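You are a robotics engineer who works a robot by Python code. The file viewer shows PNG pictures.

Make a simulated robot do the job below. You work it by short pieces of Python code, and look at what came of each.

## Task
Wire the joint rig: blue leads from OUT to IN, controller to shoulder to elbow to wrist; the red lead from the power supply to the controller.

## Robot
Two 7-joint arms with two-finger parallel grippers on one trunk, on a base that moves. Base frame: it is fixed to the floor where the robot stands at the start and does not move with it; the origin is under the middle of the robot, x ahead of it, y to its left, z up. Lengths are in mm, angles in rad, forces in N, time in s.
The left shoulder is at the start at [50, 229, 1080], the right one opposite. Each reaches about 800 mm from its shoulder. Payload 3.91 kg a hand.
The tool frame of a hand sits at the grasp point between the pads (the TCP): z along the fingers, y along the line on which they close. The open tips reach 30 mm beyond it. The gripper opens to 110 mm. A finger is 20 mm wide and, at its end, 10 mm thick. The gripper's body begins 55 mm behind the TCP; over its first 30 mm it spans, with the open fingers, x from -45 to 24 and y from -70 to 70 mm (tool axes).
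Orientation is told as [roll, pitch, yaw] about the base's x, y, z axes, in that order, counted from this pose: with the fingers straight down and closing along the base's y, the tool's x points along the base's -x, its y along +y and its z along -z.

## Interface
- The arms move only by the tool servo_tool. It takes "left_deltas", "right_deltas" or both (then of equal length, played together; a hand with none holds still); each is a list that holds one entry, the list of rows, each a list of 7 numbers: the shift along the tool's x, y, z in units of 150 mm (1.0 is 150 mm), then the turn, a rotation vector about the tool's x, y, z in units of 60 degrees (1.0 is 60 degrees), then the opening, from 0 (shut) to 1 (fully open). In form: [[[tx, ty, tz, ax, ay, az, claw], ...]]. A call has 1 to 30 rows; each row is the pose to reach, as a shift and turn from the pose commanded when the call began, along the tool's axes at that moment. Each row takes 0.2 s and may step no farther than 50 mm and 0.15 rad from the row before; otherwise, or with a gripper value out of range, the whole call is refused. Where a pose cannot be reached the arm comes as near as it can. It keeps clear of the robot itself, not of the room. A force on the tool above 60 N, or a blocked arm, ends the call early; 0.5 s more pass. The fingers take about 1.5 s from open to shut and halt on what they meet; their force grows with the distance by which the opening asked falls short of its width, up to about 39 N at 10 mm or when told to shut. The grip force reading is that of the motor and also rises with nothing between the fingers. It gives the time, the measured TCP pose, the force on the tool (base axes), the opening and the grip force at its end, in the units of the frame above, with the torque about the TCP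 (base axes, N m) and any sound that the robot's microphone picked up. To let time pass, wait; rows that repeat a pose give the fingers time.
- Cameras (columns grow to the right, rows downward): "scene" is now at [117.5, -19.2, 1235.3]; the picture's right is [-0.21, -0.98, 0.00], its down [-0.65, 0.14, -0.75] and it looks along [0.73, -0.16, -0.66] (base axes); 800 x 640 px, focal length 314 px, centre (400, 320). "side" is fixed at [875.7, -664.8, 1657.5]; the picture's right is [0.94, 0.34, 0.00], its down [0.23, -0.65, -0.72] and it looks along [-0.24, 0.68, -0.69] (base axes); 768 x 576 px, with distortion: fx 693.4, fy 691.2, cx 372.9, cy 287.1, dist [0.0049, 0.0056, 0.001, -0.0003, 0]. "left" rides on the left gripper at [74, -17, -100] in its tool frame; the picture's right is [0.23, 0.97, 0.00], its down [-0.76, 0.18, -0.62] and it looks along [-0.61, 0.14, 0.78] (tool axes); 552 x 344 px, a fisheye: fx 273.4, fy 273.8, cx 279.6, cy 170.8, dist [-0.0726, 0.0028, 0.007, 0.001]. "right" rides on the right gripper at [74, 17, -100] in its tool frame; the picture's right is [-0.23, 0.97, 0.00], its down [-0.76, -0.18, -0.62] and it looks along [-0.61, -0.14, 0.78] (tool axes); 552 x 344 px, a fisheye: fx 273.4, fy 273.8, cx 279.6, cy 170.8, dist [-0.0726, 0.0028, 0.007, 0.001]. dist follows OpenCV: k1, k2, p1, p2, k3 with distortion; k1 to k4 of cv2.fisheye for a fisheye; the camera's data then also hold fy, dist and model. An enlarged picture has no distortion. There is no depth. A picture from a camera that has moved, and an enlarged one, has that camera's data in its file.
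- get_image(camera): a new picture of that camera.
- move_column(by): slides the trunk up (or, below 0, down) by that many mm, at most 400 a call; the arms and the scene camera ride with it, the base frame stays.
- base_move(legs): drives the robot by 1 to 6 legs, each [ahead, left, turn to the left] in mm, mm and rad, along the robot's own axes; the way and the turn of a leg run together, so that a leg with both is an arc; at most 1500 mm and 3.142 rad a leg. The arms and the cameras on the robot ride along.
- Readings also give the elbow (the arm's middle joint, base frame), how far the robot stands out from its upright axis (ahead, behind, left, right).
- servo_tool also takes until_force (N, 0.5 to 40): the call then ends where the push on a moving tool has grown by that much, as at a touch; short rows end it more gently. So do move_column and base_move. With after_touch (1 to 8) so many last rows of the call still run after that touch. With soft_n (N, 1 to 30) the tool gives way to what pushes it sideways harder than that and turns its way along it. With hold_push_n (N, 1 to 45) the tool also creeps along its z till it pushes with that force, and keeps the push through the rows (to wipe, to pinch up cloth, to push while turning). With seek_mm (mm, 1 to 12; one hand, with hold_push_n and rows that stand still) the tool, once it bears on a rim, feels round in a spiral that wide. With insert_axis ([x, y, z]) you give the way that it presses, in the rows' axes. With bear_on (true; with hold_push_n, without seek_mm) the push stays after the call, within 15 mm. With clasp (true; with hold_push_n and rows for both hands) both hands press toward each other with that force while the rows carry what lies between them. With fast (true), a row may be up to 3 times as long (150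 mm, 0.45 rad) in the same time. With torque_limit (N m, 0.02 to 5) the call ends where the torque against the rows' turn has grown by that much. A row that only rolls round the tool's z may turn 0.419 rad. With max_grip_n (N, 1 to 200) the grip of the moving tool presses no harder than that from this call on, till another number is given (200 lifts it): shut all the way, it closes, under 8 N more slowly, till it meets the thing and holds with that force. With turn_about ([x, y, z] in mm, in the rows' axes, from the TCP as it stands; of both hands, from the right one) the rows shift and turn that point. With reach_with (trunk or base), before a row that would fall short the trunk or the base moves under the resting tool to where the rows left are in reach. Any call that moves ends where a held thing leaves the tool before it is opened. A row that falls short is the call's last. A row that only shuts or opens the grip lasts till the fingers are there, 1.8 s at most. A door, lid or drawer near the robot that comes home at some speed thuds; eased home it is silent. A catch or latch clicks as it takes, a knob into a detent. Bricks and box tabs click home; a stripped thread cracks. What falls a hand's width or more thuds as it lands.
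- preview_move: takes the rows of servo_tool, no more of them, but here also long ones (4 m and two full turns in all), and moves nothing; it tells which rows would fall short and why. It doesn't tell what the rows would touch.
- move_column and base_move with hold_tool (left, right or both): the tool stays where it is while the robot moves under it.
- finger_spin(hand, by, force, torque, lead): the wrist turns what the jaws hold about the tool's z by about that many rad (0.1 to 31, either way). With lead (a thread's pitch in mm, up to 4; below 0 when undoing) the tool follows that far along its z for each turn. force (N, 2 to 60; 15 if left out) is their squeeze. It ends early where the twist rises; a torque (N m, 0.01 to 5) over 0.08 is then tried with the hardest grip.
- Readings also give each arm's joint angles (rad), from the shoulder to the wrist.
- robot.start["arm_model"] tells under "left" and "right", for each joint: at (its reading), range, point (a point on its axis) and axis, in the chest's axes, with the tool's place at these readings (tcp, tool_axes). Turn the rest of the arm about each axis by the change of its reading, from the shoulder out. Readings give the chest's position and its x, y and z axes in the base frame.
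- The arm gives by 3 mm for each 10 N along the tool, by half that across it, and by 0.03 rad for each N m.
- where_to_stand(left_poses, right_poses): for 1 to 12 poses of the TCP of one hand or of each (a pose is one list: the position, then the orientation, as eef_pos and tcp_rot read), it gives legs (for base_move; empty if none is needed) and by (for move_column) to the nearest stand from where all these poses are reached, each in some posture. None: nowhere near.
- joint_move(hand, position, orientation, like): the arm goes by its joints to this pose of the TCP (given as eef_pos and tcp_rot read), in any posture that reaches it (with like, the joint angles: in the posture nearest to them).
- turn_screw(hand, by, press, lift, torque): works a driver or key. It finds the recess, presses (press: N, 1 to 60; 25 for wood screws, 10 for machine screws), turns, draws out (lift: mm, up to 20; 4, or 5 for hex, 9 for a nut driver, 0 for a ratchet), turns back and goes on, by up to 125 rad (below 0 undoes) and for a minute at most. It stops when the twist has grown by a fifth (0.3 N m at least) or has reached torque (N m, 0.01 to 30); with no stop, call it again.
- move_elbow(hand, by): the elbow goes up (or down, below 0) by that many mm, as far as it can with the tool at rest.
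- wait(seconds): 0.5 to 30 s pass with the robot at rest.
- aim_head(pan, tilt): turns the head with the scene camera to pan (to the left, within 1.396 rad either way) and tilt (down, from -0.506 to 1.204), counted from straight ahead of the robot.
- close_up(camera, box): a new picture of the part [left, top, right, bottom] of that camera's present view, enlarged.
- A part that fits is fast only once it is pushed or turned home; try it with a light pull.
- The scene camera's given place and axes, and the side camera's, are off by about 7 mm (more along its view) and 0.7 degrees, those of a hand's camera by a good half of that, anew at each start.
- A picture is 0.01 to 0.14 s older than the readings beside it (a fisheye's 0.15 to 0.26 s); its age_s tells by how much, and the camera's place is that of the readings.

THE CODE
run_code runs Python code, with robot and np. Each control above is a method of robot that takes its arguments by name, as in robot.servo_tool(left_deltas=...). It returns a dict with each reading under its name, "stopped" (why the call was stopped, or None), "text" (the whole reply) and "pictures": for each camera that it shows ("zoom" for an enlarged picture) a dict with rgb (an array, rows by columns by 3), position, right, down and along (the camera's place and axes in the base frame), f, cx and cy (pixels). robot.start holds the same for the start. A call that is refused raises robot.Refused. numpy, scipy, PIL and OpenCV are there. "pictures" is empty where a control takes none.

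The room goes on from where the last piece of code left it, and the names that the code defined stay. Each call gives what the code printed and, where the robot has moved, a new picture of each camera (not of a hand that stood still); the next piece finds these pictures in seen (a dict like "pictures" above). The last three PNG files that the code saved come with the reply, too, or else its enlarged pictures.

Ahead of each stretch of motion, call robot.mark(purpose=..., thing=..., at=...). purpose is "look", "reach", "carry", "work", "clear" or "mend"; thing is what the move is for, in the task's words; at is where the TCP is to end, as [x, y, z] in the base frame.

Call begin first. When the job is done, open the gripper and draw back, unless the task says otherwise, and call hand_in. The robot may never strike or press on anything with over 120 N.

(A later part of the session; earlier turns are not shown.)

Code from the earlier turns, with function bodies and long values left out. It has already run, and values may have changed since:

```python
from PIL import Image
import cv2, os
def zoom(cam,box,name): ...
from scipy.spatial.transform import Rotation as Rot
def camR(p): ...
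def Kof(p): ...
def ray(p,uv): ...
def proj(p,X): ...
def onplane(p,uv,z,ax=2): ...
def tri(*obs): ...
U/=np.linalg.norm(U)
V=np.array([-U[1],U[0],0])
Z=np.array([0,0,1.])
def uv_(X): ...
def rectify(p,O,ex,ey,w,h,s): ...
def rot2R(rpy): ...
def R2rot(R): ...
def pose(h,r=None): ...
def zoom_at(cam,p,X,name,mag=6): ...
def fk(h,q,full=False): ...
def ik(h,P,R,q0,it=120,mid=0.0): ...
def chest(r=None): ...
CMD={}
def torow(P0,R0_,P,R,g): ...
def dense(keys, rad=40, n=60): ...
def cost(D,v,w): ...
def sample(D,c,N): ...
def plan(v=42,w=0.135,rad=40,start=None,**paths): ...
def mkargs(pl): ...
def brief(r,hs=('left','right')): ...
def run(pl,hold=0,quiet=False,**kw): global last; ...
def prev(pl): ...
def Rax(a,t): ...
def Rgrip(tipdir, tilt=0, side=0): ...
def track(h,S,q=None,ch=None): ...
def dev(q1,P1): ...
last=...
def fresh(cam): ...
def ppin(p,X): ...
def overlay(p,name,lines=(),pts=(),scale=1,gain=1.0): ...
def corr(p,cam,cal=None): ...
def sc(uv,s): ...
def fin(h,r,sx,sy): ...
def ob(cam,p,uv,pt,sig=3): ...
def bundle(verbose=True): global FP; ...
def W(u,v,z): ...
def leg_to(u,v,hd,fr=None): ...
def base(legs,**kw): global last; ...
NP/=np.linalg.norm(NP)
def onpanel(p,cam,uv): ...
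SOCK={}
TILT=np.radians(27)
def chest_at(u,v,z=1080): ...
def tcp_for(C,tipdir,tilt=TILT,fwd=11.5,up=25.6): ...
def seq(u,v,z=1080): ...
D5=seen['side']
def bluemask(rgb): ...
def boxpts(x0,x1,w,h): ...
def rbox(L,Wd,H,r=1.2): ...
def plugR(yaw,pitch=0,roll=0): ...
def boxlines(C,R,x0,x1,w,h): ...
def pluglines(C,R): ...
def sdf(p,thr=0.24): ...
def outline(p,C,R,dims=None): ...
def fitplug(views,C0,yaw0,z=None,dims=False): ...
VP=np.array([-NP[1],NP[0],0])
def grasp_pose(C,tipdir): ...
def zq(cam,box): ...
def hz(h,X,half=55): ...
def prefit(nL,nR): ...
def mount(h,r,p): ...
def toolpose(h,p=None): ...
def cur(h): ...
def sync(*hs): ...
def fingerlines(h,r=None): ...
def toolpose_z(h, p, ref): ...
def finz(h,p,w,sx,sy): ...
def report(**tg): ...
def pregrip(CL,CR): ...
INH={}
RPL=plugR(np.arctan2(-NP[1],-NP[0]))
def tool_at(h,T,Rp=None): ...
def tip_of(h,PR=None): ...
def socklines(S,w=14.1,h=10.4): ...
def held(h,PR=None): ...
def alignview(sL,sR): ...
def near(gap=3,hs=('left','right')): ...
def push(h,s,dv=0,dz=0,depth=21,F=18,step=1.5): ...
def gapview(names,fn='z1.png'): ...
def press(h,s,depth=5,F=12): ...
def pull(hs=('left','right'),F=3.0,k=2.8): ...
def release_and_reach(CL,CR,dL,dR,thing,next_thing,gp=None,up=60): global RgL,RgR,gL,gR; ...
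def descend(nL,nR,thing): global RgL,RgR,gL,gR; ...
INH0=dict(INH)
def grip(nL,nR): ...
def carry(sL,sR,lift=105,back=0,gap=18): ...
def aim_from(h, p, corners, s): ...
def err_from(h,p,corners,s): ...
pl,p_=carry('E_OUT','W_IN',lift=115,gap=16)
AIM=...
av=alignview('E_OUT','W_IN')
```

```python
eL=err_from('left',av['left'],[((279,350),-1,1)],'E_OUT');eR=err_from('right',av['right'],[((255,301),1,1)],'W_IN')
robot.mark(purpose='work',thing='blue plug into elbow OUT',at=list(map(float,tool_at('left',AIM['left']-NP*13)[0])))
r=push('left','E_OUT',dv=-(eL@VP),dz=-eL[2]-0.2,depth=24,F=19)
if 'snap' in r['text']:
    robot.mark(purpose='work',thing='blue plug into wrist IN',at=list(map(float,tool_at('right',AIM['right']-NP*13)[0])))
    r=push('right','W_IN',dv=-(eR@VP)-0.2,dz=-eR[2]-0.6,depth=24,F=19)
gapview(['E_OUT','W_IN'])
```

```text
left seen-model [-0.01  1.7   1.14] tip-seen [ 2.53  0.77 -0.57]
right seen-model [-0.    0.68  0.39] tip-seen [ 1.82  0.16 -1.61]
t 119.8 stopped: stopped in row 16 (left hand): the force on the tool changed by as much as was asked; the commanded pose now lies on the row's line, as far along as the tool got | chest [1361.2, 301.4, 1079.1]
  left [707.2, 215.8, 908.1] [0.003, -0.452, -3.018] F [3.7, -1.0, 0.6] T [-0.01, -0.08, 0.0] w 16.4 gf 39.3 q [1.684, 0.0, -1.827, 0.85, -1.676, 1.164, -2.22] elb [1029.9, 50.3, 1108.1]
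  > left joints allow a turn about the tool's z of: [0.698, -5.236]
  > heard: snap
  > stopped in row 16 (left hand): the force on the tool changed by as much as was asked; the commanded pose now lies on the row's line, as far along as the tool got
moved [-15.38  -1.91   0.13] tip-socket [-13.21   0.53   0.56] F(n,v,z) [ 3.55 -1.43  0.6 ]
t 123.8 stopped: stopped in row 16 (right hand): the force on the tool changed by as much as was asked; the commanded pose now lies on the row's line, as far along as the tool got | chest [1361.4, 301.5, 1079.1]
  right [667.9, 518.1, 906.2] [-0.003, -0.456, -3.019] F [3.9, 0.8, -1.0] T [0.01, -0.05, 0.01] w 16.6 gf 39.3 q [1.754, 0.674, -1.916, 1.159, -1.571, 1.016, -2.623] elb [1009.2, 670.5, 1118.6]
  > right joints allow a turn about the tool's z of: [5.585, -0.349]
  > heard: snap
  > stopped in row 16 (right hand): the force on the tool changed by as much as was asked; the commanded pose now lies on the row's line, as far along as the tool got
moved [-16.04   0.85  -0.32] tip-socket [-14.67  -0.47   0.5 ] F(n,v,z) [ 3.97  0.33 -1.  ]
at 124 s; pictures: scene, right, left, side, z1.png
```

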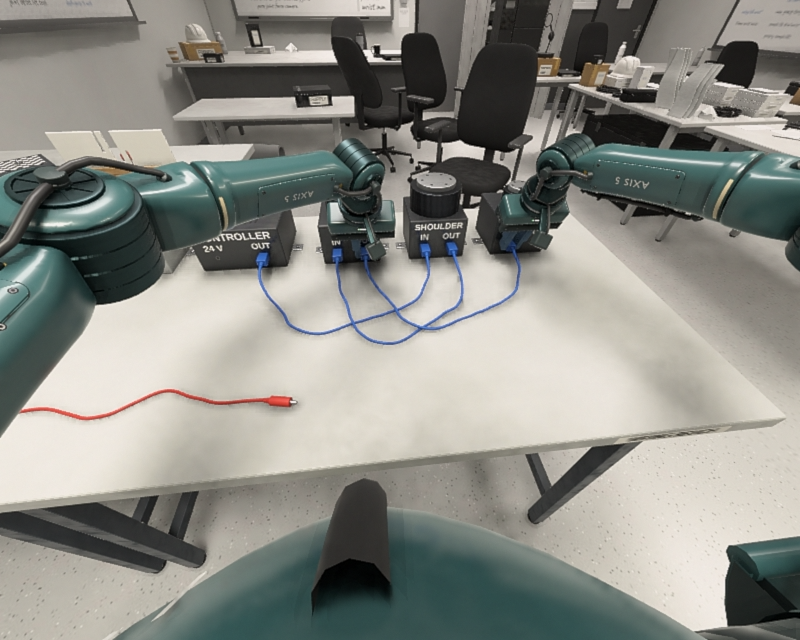

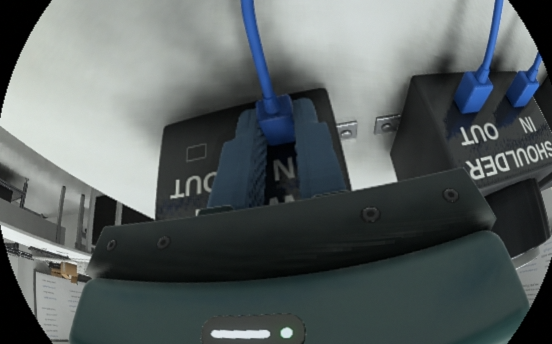

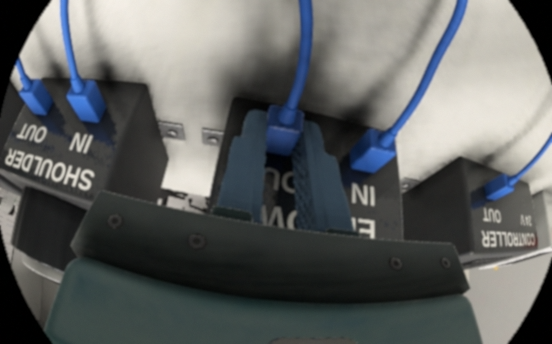

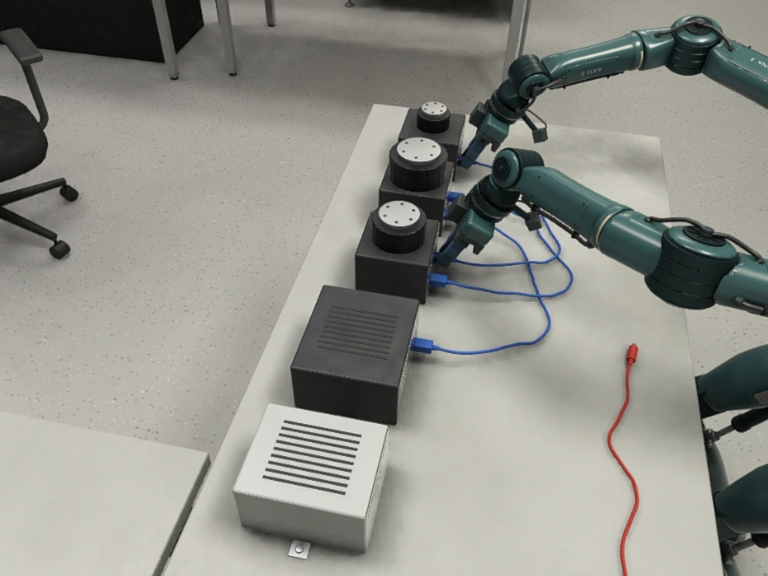

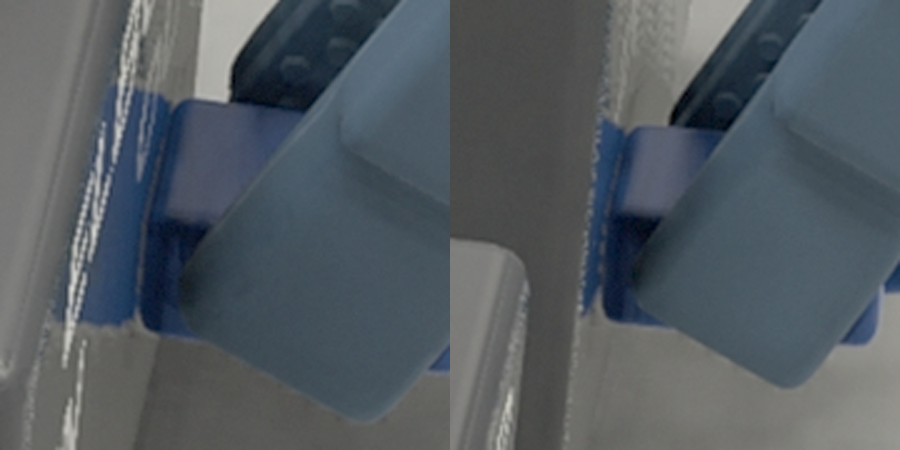

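```python
robot.mark(purpose='work',thing='light pull on the blue plugs',at=list(map(float,pose('left')[0])))
pl={}
for h,d in(('left',4.4),('right',4.2)):
    P,R=cur(h);pl[h]=[(P+NP*d*t,R,0.0) for t in(0.4,0.75,1,1,1)]
r=run(pl);fl,fr=np.array(r['left_mean force'])@NP,np.array(r['right_mean force'])@NP;print(fl,fr)
gapview(['E_OUT','W_IN'])
S8=fresh('scene')
ra=zoom_at('scene',S8,W(1030,0,857),'z2.png');rb=zoom_at('side',D5,W(1030,0,857),'z3.png')
```

```text
t 124.9 stopped: None | chest [1359.9, 300.1, 1078.7]
  left [707.2, 217.1, 908.1] [0.001, -0.477, -3.017] F [-6.4, 1.0, 1.8] T [0.02, 0.2, -0.01] w 16.4 gf 39.2 q [1.691, 0.019, -1.838, 0.901, -1.7, 1.145, -2.18] elb [1031.7, 42.8, 1112.3]
  right [669.2, 516.5, 906.0] [0.005, -0.475, -3.021] F [-3.9, 0.0, -2.5] T [0.02, 0.02, -0.01] w 16.6 gf 38.5 q [1.758, 0.693, -1.918, 1.19, -1.59, 0.993, -2.597] elb [1016.8, 674.9, 1117.4]
  > left joints allow a turn about the tool's z of: [0.698, -5.236]
  > right joints allow a turn about the tool's z of: [5.585, -0.349]
-6.257814022005003 -4.06266481542105
at 125 s; pictures: scene, side, z1.png, z2.png, z3.png
```

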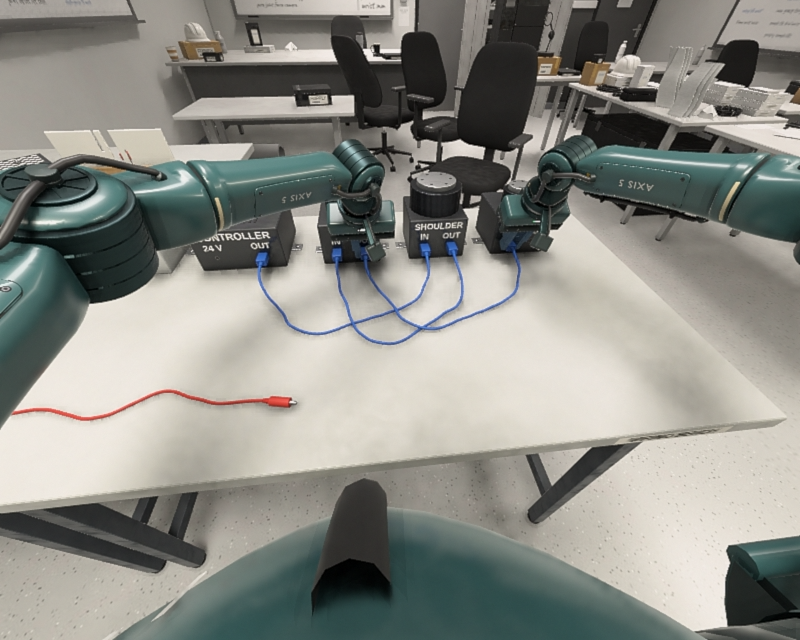

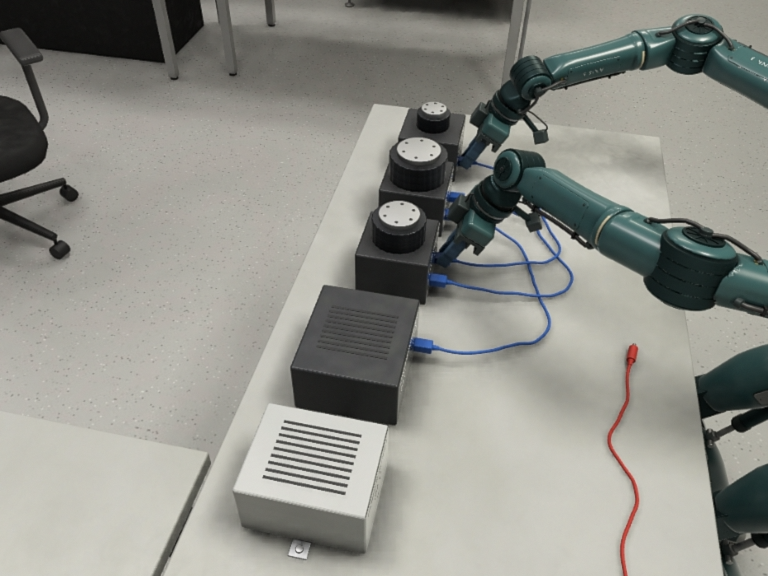

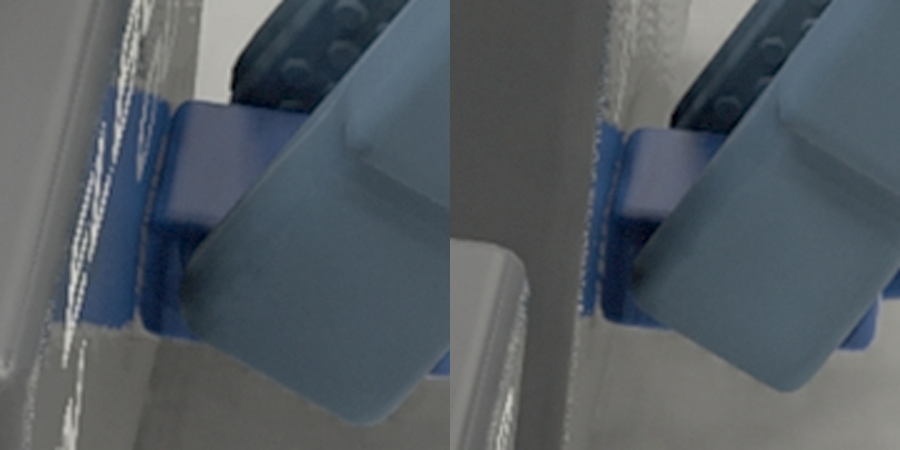

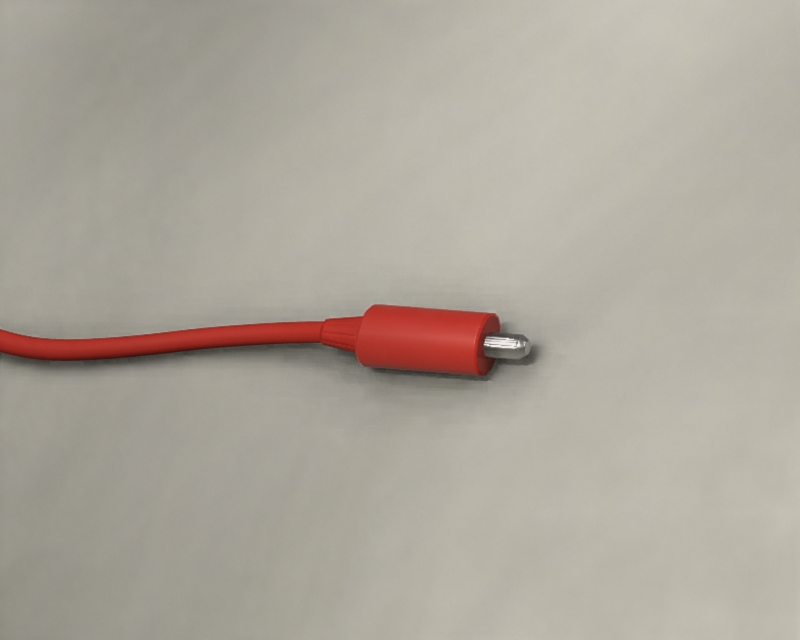

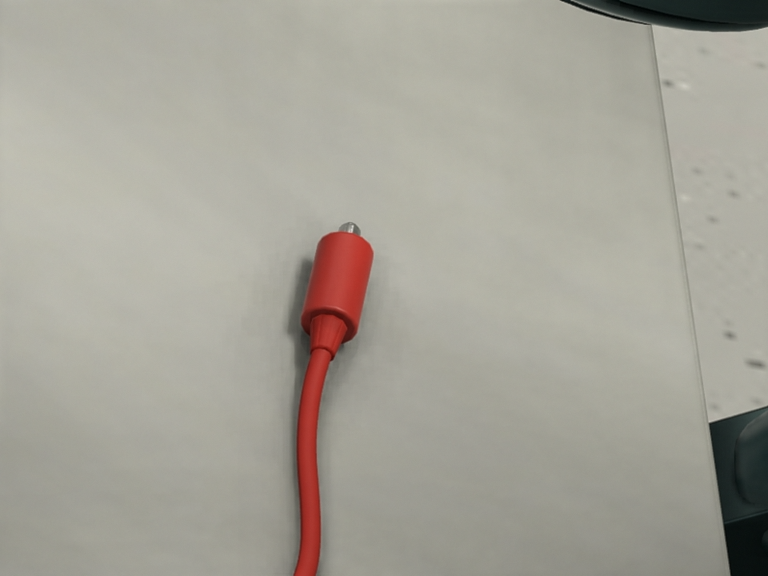

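```python
rt,e1=tri((corr(ra,'scene'),(531,346)),(corr(rb,'side'),(351,227)));rbt,e2=tri((corr(ra,'scene'),(323,332)),(corr(rb,'side'),(322,353)))
print(uv_(rt),uv_(rbt),e1,e2,np.linalg.norm(rt-rbt))
dRr=rt-rbt;dRr[2]=0;dRr/=np.linalg.norm(dRr);CRr=rt-dRr*23.5;print('dir',uv_(dRr),uv_(CRr))
CLr=W(1011,-402,856.6);dLr=-V
def red_pose(C,d): return tcp_for(np.array([C[0],C[1],856.6]),d,TILT,11.5,25.4)
VST=-215
def check_red(vs):
    ch=chest_at(1385,vs);q={h:np.array(last[h+'_joint angles']) for h in('left','right')}
    for nm,l,r_ in[('pick',red_pose(CLr,dLr),red_pose(CRr,dRr)),('ins',tcp_for(SOCK['PS_24']+NP*14,-NP),tcp_for(SOCK['C_24']+NP*14,-NP))]:
        for h,(P,R) in(('left',l),('right',r_)):
            q[h],e,er=ik(h,ch[1].T@(P-ch[0]),ch[1].T@R,q[h],mid=0.05);print(nm,h,q[h],round(e,1))
check_red(VST)
x,y,hd=last['robot x, y, heading'];SH=W(1385,VST,0)-np.array([x,y,0]);print(uv_(SH))
PL,RL=cur('left');PR,RR=cur('right')
gL,RgL=red_pose(CLr,dLr);gR,RgR=red_pose(CRr,dRr)
robot.mark(purpose='clear',thing='blue lead, elbow to wrist',at=list(map(float,PL-RL[:,2]*60)))
r=run({'left':[(PL,RL,0.26)],'right':[(PR,RR,0.26)]},quiet=True)
robot.mark(purpose='reach',thing='red lead',at=list(map(float,gL)))
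pl=plan(v=38,w=0.13,rad=40,left=[(PL-RL[:,2]*65+NP*12,RL,0.26),(gL-SH+Z*75,RgL,0.25)],right=[(PR-RR[:,2]*65+NP*12,RR,0.26),(gR-SH+Z*75,RgR,0.25)])
p_=prev(pl)
if 'every row' in p_['text']:
    r=run(pl,quiet=True)
    if not r['stopped']: r=base([leg_to(1385,VST,np.pi)])
```

```text
[1034.17   30.65  855.99] [1025.59  -16.36  856.65] [0.3, 0.3] [0.5, 0.5] 47.79160803925431
dir [0.18 0.98 0.  ] [1029.95    7.53  855.99]
pick left [ 1.89  0.51 -2.02  2.04 -1.5   1.66 -0.12] 0.0
pick right [ 1.88  0.64 -2.02  2.09 -1.48  1.69 -0.01] 0.0
ins left [ 1.69  0.34 -1.8   1.17 -1.76  1.13 -2.23] 0.0
ins right [ 1.67  0.17 -1.78  1.04 -1.76  1.15 -2.2 ] 0.0
[  -5.08 -356.2     0.  ]
every row is in reach
t 134.0 stopped: None | chest [1400.0, -53.2, 1080.4]
  left [1053.2, -268.7, 955.1] [0.003, -0.469, -1.449] F [0.1, -0.4, 0.4] T [-0.01, 0.03, -0.01] w 27.6 gf 0.0 q [2.068, 0.51, -1.969, 2.032, -1.318, 1.73, -0.183] elb [1151.1, -451.7, 1210.3]
  right [1024.9, 120.2, 951.5] [0.014, -0.464, 1.511] F [0.7, 0.2, 0.8] T [0.02, -0.02, 0.02] w 27.9 gf 0.0 q [2.039, 0.695, -1.95, 2.128, -1.339, 1.798, -0.058] elb [1073.2, 323.9, 1190.6]
base [1385.11 -217.05    0.  ] -3.138270082401217 [428.0, 295.0, 431.0, 480.0]
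at 134 s; pictures: scene, right, left, side
```

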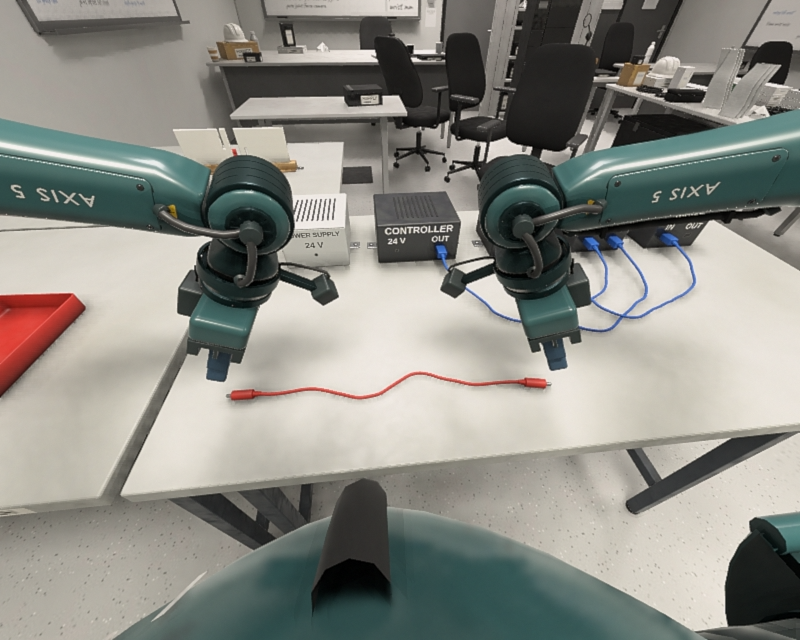

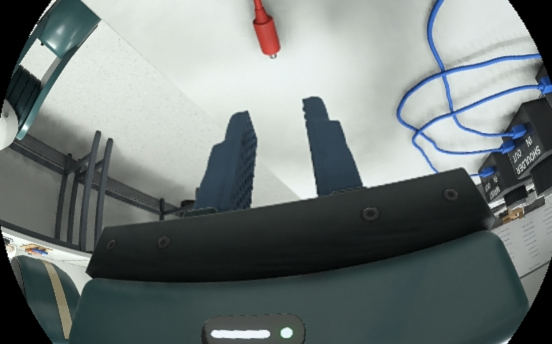

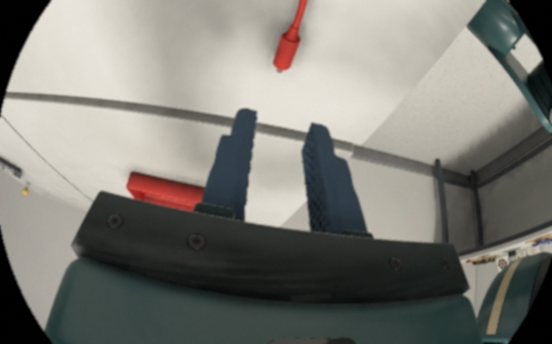

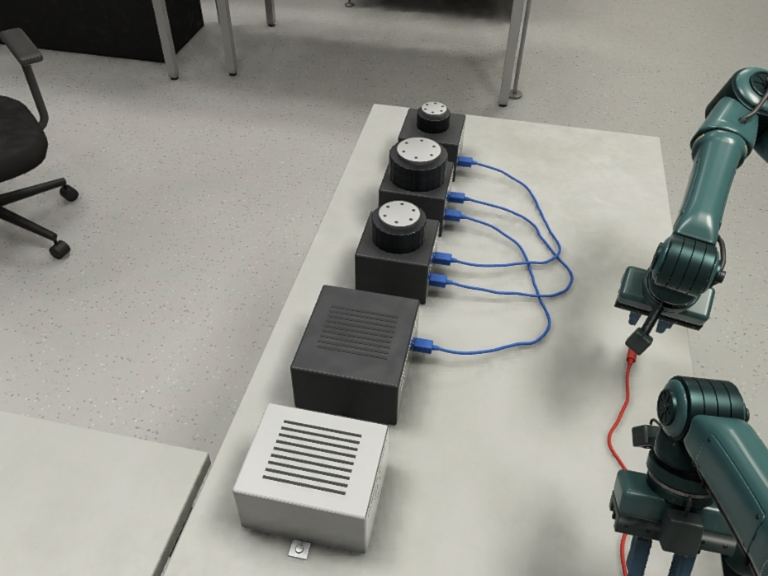

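```python
S9=fresh('scene')
sl=zoom_at('scene',S9,CLr,'z1.png');sr=zoom_at('scene',S9,CRr,'z1.png')
hl3=hz('left',CLr,46);hr3=hz('right',CRr,46)
Image.fromarray(np.vstack([sl['rgb'][200:440],sr['rgb'][200:440]])).save('z1.png')
Image.fromarray(np.hstack([hl3['rgb'],hr3['rgb']])).save('z2.png')
sp=zoom('scene',[290,190,423,296],'z3.png')
```

```text
at 134 s; pictures: z1.png, z2.png, z3.png
```

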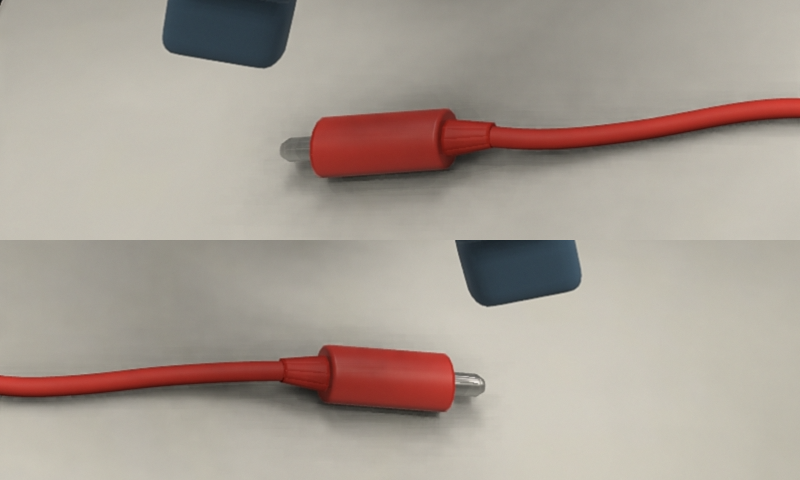

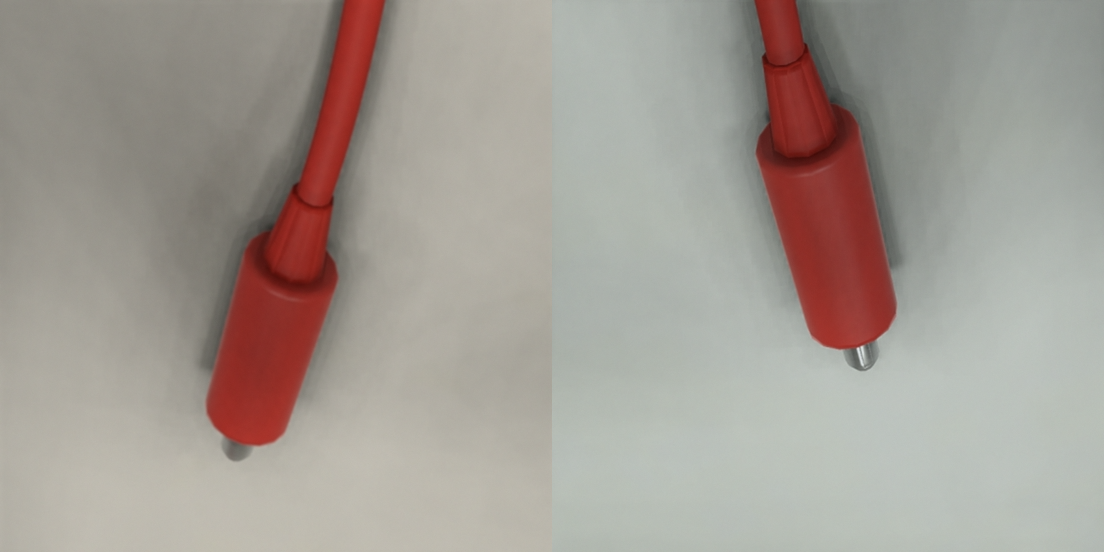

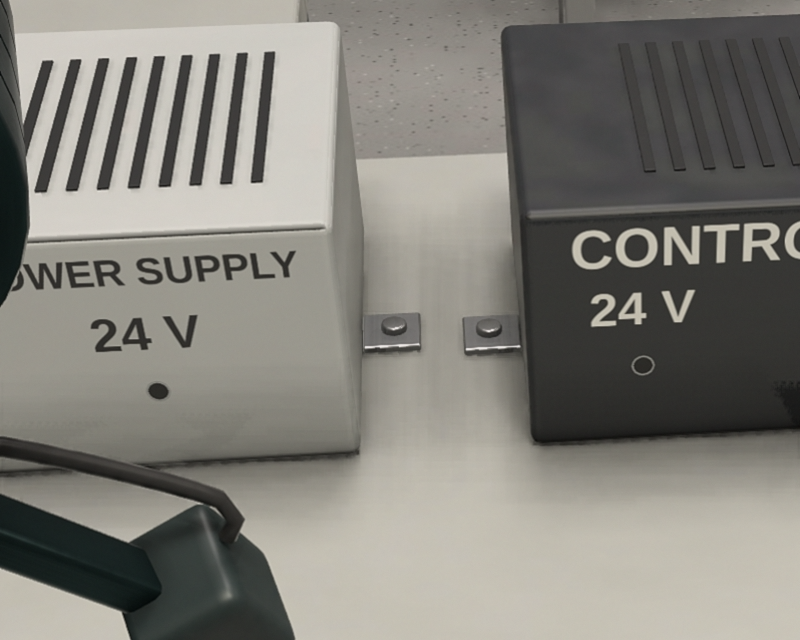

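```python
RED={}
for h,s,hp,ts,bs,th,bh in(('left',sl,hl3,(280,350),(493,335),(236,452),(316,197)),('right',sr,hr3,(485,384-40),(281,370-40),(863-552,361),(785-552,56))):
    t1,b1_=onplane(corr(s,'scene'),ts,856.6),onplane(corr(s,'scene'),bs,856.6);t2,b2_=onplane(corr(hp,h),th,856.6),onplane(corr(hp,h),bh,856.6)
    print(h,'scene',uv_(t1),uv_(b1_),'hand',uv_(t2),uv_(b2_),np.linalg.norm(t1-b1_))
    d=(t1-b1_)+(t2-b2_);d/=np.linalg.norm(d);C=(t1+b1_)/2*0.6+(t2+b2_)/2*0.4;RED[h]=(C,d);print(uv_(C),uv_(d))
for n,q in(('PS_24',(158,391)),('C_24',(643,365))):
    X=onpanel(sp,'scene',q);print(n,uv_(X),uv_(SOCK[n]));SOCK[n]=(X+SOCK[n])/2+Z*0.5
cs=corr(sl,'scene');print('body',[uv_(onplane(cs,q,856.6)) for q in[(318,347),(446,339),(385,313),(388,374)]])
```

```text
left scene [1011.23 -427.8   856.6 ] [1011.68 -379.88  856.6 ] hand [1011.23 -431.8   856.6 ] [1012.07 -385.65  856.6 ] 47.91475254974743
[1011.53 -405.79  856.6 ] [-0.01 -1.    0.  ]
right scene [1034.03   31.54  856.6 ] [1025.7   -15.59  856.6 ] hand [1032.74   24.1   856.6 ] [1023.94  -21.27  856.6 ] 47.86295018577429
[1029.25    5.35  856.6 ] [0.18 0.98 0.  ]
PS_24 [ 704.98 -327.89  880.85] [ 704.99 -330.16  880.25]
C_24 [ 703.89 -162.46  881.04] [ 703.9  -164.19  880.57]
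body [array([1011.22, -419.32,  856.6 ]), array([1011.77, -390.47,  856.6 ]), array([1003.29, -406.31,  856.6 ]), array([1019.94, -401.46,  856.6 ])]
at 134 s; pictures: none, as the robot has not moved
```

```python
CLr=W(1011.4,-405.5,856.6);dLr=-V-U*0.01;dLr/=np.linalg.norm(dLr);CRr=W(1030.0,8.2,856.6)
gL,RgL=red_pose(CLr,dLr);gR,RgR=red_pose(CRr,dRr)
sync()
robot.mark(purpose='reach',thing='red lead',at=list(map(float,gL)))
r=run(plan(v=14,rad=15,left=[(gL+Z*35,RgL,0.25),(gL+Z*14,RgL,0.25)],right=[(gR+Z*35,RgR,0.25),(gR+Z*14,RgR,0.25)]),quiet=True)
report(left=(gL+Z*14,RgL),right=(gR+Z*14,RgR))
for h in('left','right'):
    P,R=toolpose(h);CMD[h]=((P+pose(h)[0])/2*0.7+CMD[h][0]*0.3,CMD[h][1])
r=run(plan(v=5,left=[(gL,RgL)],right=[(gR,RgR)]),until_force=5,hold=1);report(left=(gL,RgL),right=(gR,RgR))
RZ={h:zq(h,[226,75,336,185]) for h in('left','right')}
def cyl(C,d,x0,x1,rad):
    a=np.cross(d,Z);a/=np.linalg.norm(a);b=np.cross(a,d);t=np.linspace(0,2*np.pi,25)[:,None]
    return [C+d*x+rad*(np.cos(t)*a+np.sin(t)*b) for x in(x0,x1)]
def redlines(C,d): return cyl(C,d,-14.5,14.5,6.9)+cyl(C,d,14.5,22,2.6)
Image.fromarray(np.hstack([overlay(corr(RZ[h],h),None,redlines(C,d),gain=1.3) for h,C,d in(('left',CLr,dLr),('right',CRr,dRr))])).save('z1.png')
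```

```text
left at [1011.16 -392.48  897.25] err [-0.36  1.52  1.25] rot err [-0.33 -3.54 -3.81]
right at [1028.66   -2.19  896.06] err [0.72 0.93 0.06] rot err [-4.28  4.07 -2.35]
t 136.9 stopped: None | chest [1399.8, -52.1, 1081.1]
  left [1051.0, -270.9, 881.8] [0.004, -0.472, -1.467] F [-0.1, 0.6, 0.0] T [-0.01, 0.01, 0.02] w 27.6 gf 0.0 q [1.922, 0.487, -2.058, 2.04, -1.485, 1.623, -0.133] elb [1127.6, -446.5, 1171.4]
  right [1021.7, 120.4, 881.0] [0.004, -0.468, 1.507] F [0.3, -0.5, 0.0] T [0.02, 0.01, -0.02] w 27.9 gf 0.0 q [1.885, 0.667, -2.028, 2.114, -1.492, 1.691, -0.007] elb [1058.0, 315.3, 1153.6]
  > left joints allow a turn about the tool's z of: [2.793, -3.142]
  > right joints allow a turn about the tool's z of: [2.967, -2.967]
left at [1012.42 -394.03  880.81] err [ 0.9  -0.03 -1.19] rot err [ 0.17 -4.22 -1.06]
right at [1028.41   -3.2   882.71] err [ 0.48 -0.09  0.71] rot err [-3.31  2.7  -2.39]
at 137 s; pictures: scene, right, left, side, z1.png
```

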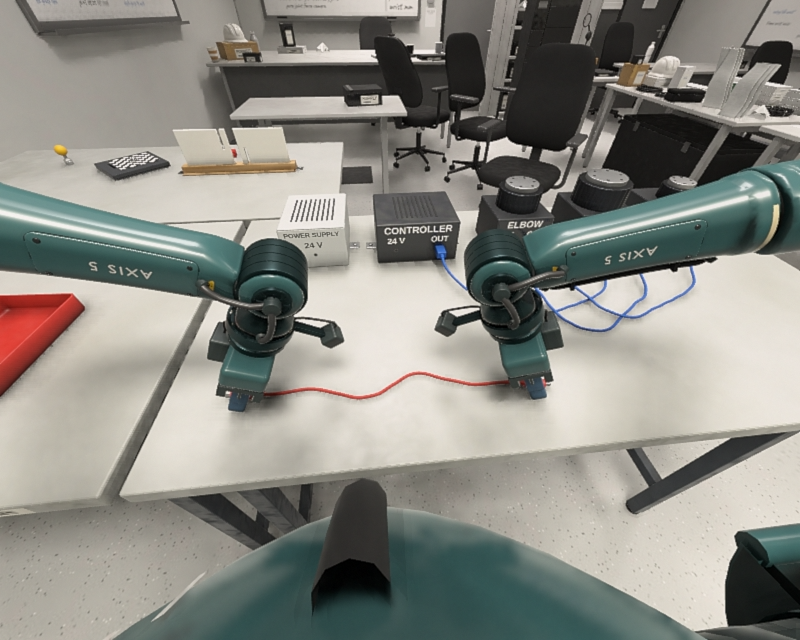

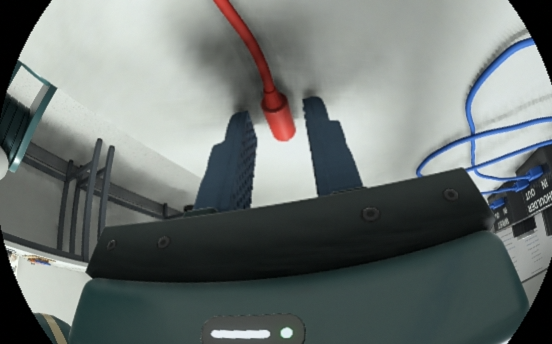

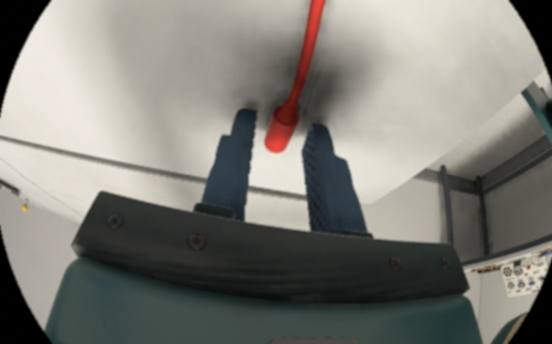

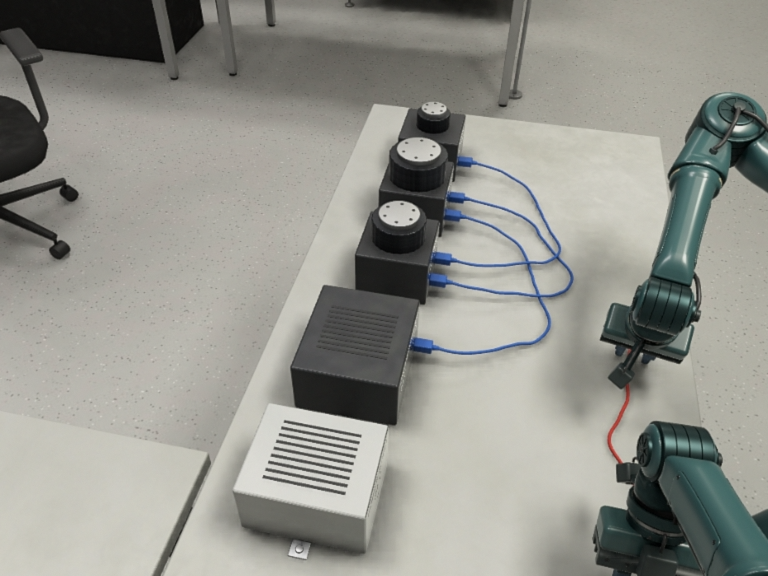

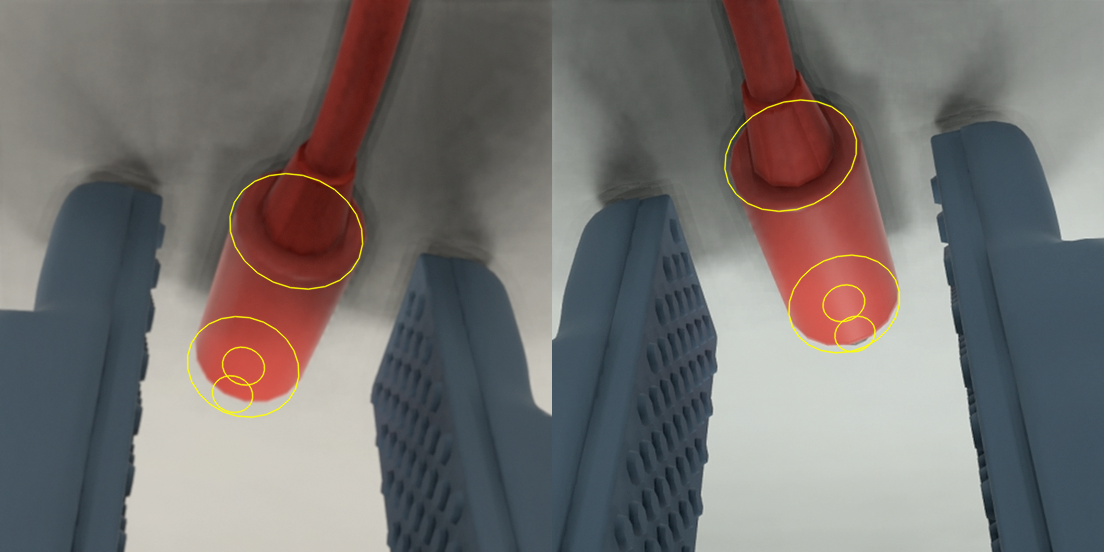

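```python
r=run({'left':[(*cur('left'),0.0)],'right':[(*cur('right'),0.0)]},max_grip_n=200,hold=2)
TIP=23.0;ims=[]
for h,C in(('left',CLr),('right',CRr)):
    p=zq(h,[236,88,328,180]);RZ[h]=p;P,R=toolpose(h,p);P=(P+pose(h)[0])/2;t=R.T@(C-P);t[1]=0;print(h,t);INH[h]=(t,INH0[h][1])
    C_,R_=held(h,toolpose(h,p));ims.append(overlay(corr(p,h),None,cyl(C_,R_[:,0],-14,14,6.6),gain=1.3))
Image.fromarray(np.hstack(ims)).save('z1.png')
def redmask(rgb):
    f=rgb.astype(float);return (f[...,0]-f[...,1])/(f[...,0]+f[...,1]+20)
```

```text
t 138.2 stopped: None | chest [1399.8, -52.1, 1081.1]
  left [1051.0, -270.9, 881.7] [0.004, -0.472, -1.467] F [0.5, 0.7, 0.5] T [-0.06, -0.01, 0.03] w 12.3 gf 38.9 q [1.922, 0.487, -2.058, 2.04, -1.485, 1.623, -0.133] elb [1127.6, -446.5, 1171.4]
  right [1021.6, 120.2, 880.9] [0.005, -0.477, 1.509] F [-0.9, -0.3, 0.7] T [-0.02, -0.01, 0.0] w 12.4 gf 39.0 q [1.883, 0.66, -2.03, 2.11, -1.492, 1.696, -0.003] elb [1056.8, 312.8, 1152.0]
  > left joints allow a turn about the tool's z of: [2.793, -3.142]
  > right joints allow a turn about the tool's z of: [2.967, -2.967]
left [ 0.96  0.   27.17]
right [ 1.3  0.  27.1]
at 138 s; pictures: scene, right, left, side, z1.png
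```

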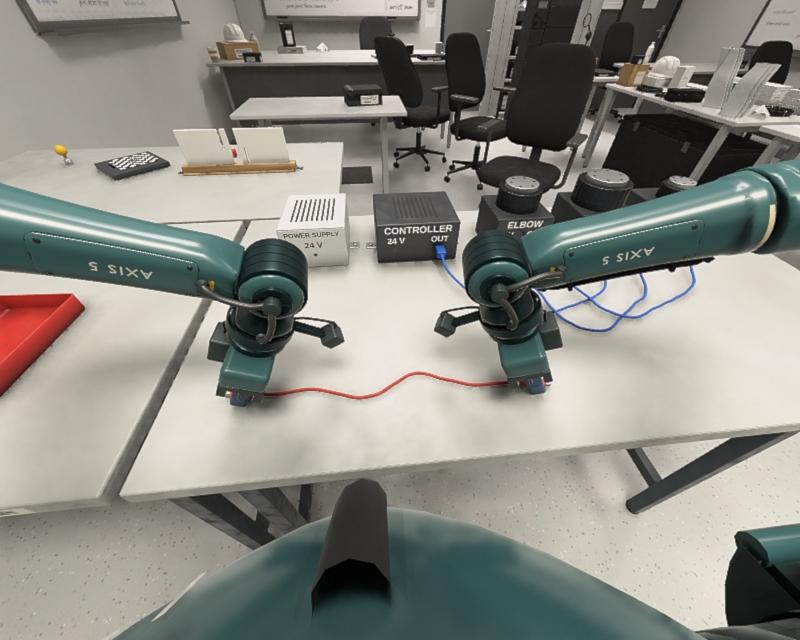

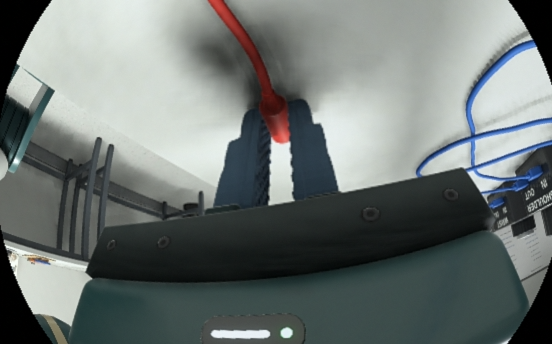

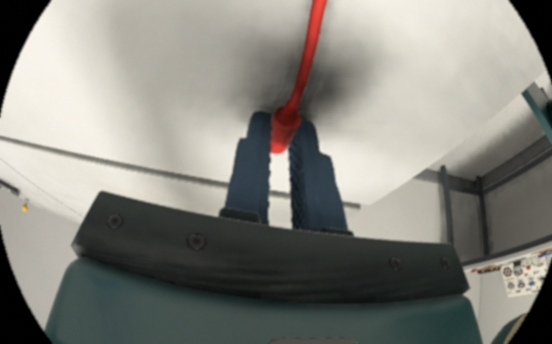

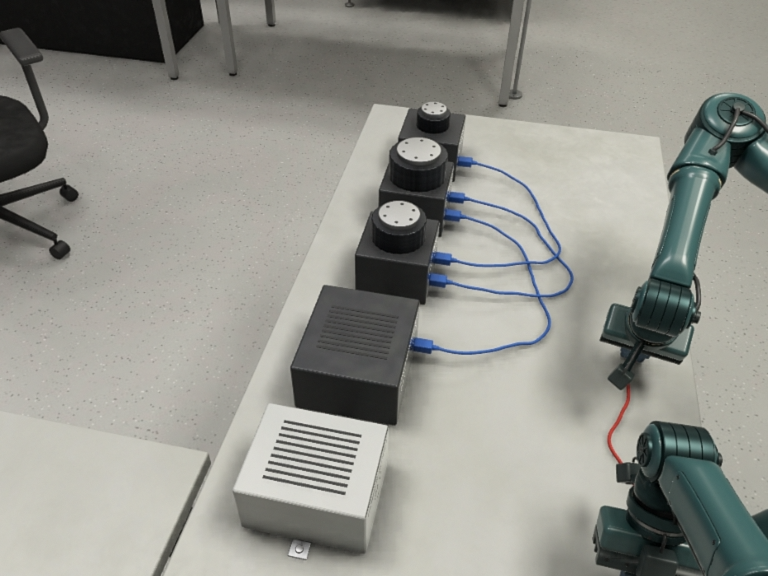

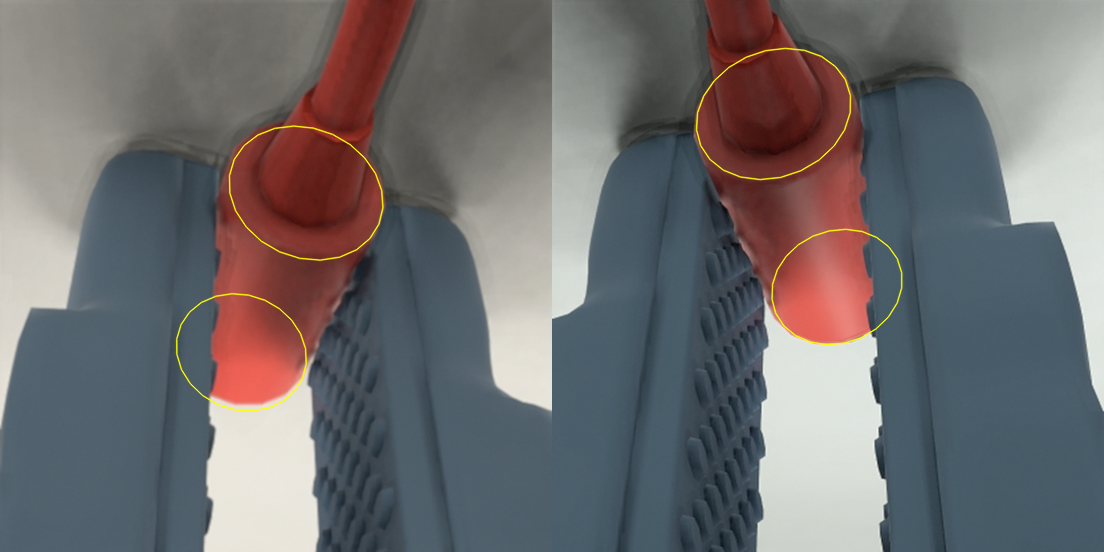

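```python
INH['left']=(np.array([1.3,0,27.5]),INH0['left'][1])
ROLL={'left':Rax(NP,np.radians(6))@RPL,'right':Rax(NP,-np.radians(6))@RPL}
def tool_at(h,T,Rp=None):
    Rp=ROLL[h] if Rp is None else Rp;t,Ri=INH[h];R=Rp@Ri.T;return T-Rp[:,0]*TIP-R@t,R
keys={}
for h,s,sg in(('left','PS_24',1),('right','C_24',-1)):
    P0,R0_=cur(h);P1,R1=tool_at(h,SOCK[s]+NP*15+VP*sg*2.0);rv=Rot.from_matrix(R0_.T@R1).as_rotvec();d=(P1-P0)@VP
    print(h,'wrist',uv_(P1-R1[:,2]*190),'tcp',uv_(P1))
    Rt=lambda t:R0_@Rot.from_rotvec(rv*t).as_matrix()
    keys[h]=[(P0+Z*60+VP*sg*10,Rt(0.1)),((P0+P1)/2+Z*55-VP*sg*12,Rt(0.65)),(P1+NP*40+Z*22-VP*sg*4,R1),(P1+NP*10+Z*2,R1),(P1,R1)]
pl=plan(v=26,w=0.11,rad=35,**keys)
def minclear(a,b):
    pts=np.vstack([boxpts(-45,26,146,0)+[0,0,z] for z in(-55,-85,-110)]+[boxpts(55,95,74,40)+[0,0,-100],boxpts(-45,45,90,90)+[0,0,-190]])
    return round(float(((b[0]+pts@b[1].T)@VP).min()-((a[0]+pts@a[1].T)@VP).max()))
print([round(np.linalg.norm(a[0]-b[0])) for a,b in zip(pl['left'],pl['right'])]);print([minclear(a,b) for a,b in zip(pl['left'],pl['right'])]);p_=prev(pl)
```

```text
left wrist [ 840.69 -346.45 1074.37] tcp [ 754.32 -329.33  906.01]
right wrist [ 839.17 -144.15 1074.27] tcp [ 753.03 -162.42  905.91]
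[387, 379, 369, 361, 353, 345, 338, 330, 323, 315, 304, 290, 272, 250, 227, 205, 183, 170, 167, 167]
[87, 80, 72, 62, 55, 52, 53, 56, 63, 72, 81, 89, 91, 79, 68, 55, 41, 33, 30, 29]
every row is in reach
at 138 s; pictures: scene, side
```

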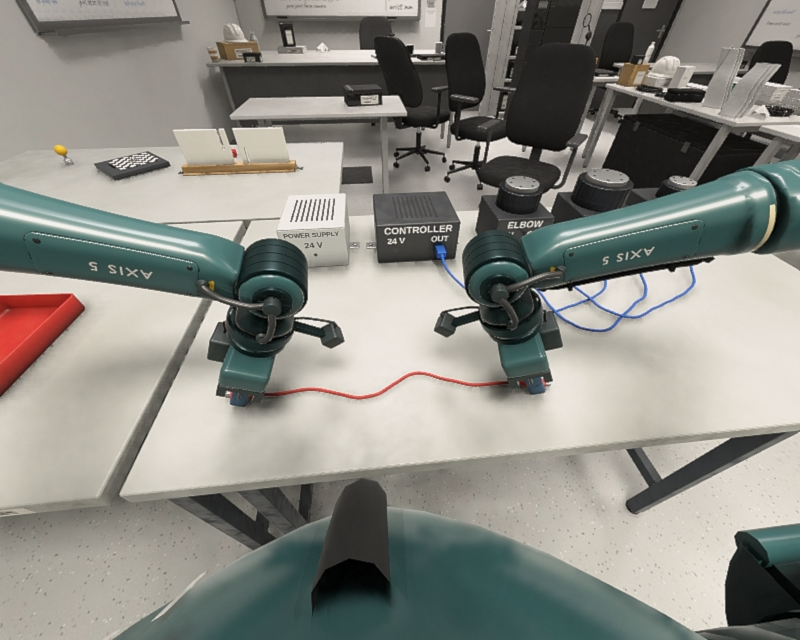

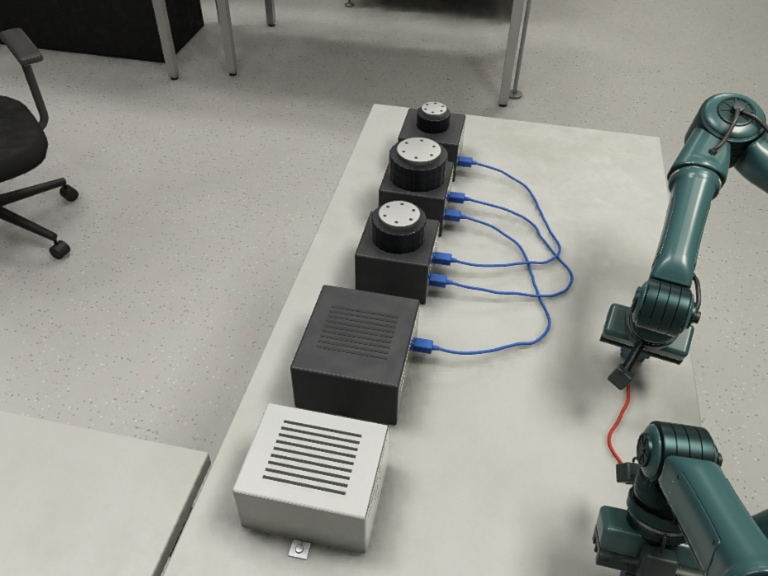

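```python
robot.mark(purpose='carry',thing='red lead, power supply to controller',at=list(map(float,pl['left'][-1][0])))
r=run(pl,hold=1)
def alignred():
    out={};ims=[]
    for h,s,nm in(('left','PS_24','z1.png'),('right','C_24','z2.png')):
        p=zq(h,[236,100,328,192]);out[h]=p;PR=toolpose(h,p);C_,R_=held(h,PR)
        print(h,'tip-socket',uv_(tip_of(h,PR)-SOCK[s]),'rot',uv_(Rot.from_matrix(R_@ROLL[h].T).as_rotvec()*1000),'pred px',ppin(corr(p,h),SOCK[s])[0])
        a=overlay(corr(p,h),None,gain=1.6);b=overlay(corr(p,h),None,cyl(C_,R_[:,0],-14,14,6.6)+cyl(SOCK[s],NP,0,0,3.6),gain=1.6)
        Image.fromarray(np.hstack([a,b])).save(nm)
        c=proj(D5,SOCK[s]+NP*30)[0];p=zq('side',[c[0]-64,c[1]-48,c[0]+64,c[1]+48]);out['side'+h]=p
        ims.append(overlay(corr(p,'side'),None,cyl(C_,R_[:,0],14,23,2.6)+cyl(SOCK[s],NP,0,0,3.6),gain=1.3)[120:456])
    Image.fromarray(np.vstack(ims)).save('z3.png');return out
av=alignred()
```

```text
t 142.9 stopped: None | chest [1399.5, -52.3, 1080.2]
  left [788.2, -236.8, 905.8] [-0.119, -0.469, -2.963] F [0.0, 0.0, 0.3] T [0.01, -0.01, 0.02] w 12.3 gf 39.3 q [1.773, 0.41, -1.916, 1.328, -1.669, 1.002, -2.121] elb [1106.8, -425.4, 1130.5]
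  right [768.7, -72.1, 904.6] [0.117, -0.469, -3.066] F [0.5, 0.4, -0.2] T [-0.01, 0.01, -0.02] w 12.4 gf 38.5 q [1.717, 0.3, -1.834, 1.264, -1.728, 1.065, -2.068] elb [1013.3, 206.0, 1116.8]
  > left joints allow a turn about the tool's z of: [0.873, -5.236]
  > right joints allow a turn about the tool's z of: [5.585, -0.873]
left tip-socket [15.02  2.31 -0.14] rot [-0.83 -1.41  1.52] pred px [219.27 382.4 ]
right tip-socket [17.93 -1.19 -0.16] rot [ 2.23 -2.28  0.77] pred px [318.4  338.77]
at 143 s; pictures: scene, right, left, side, z1.png, z2.png, z3.png
```

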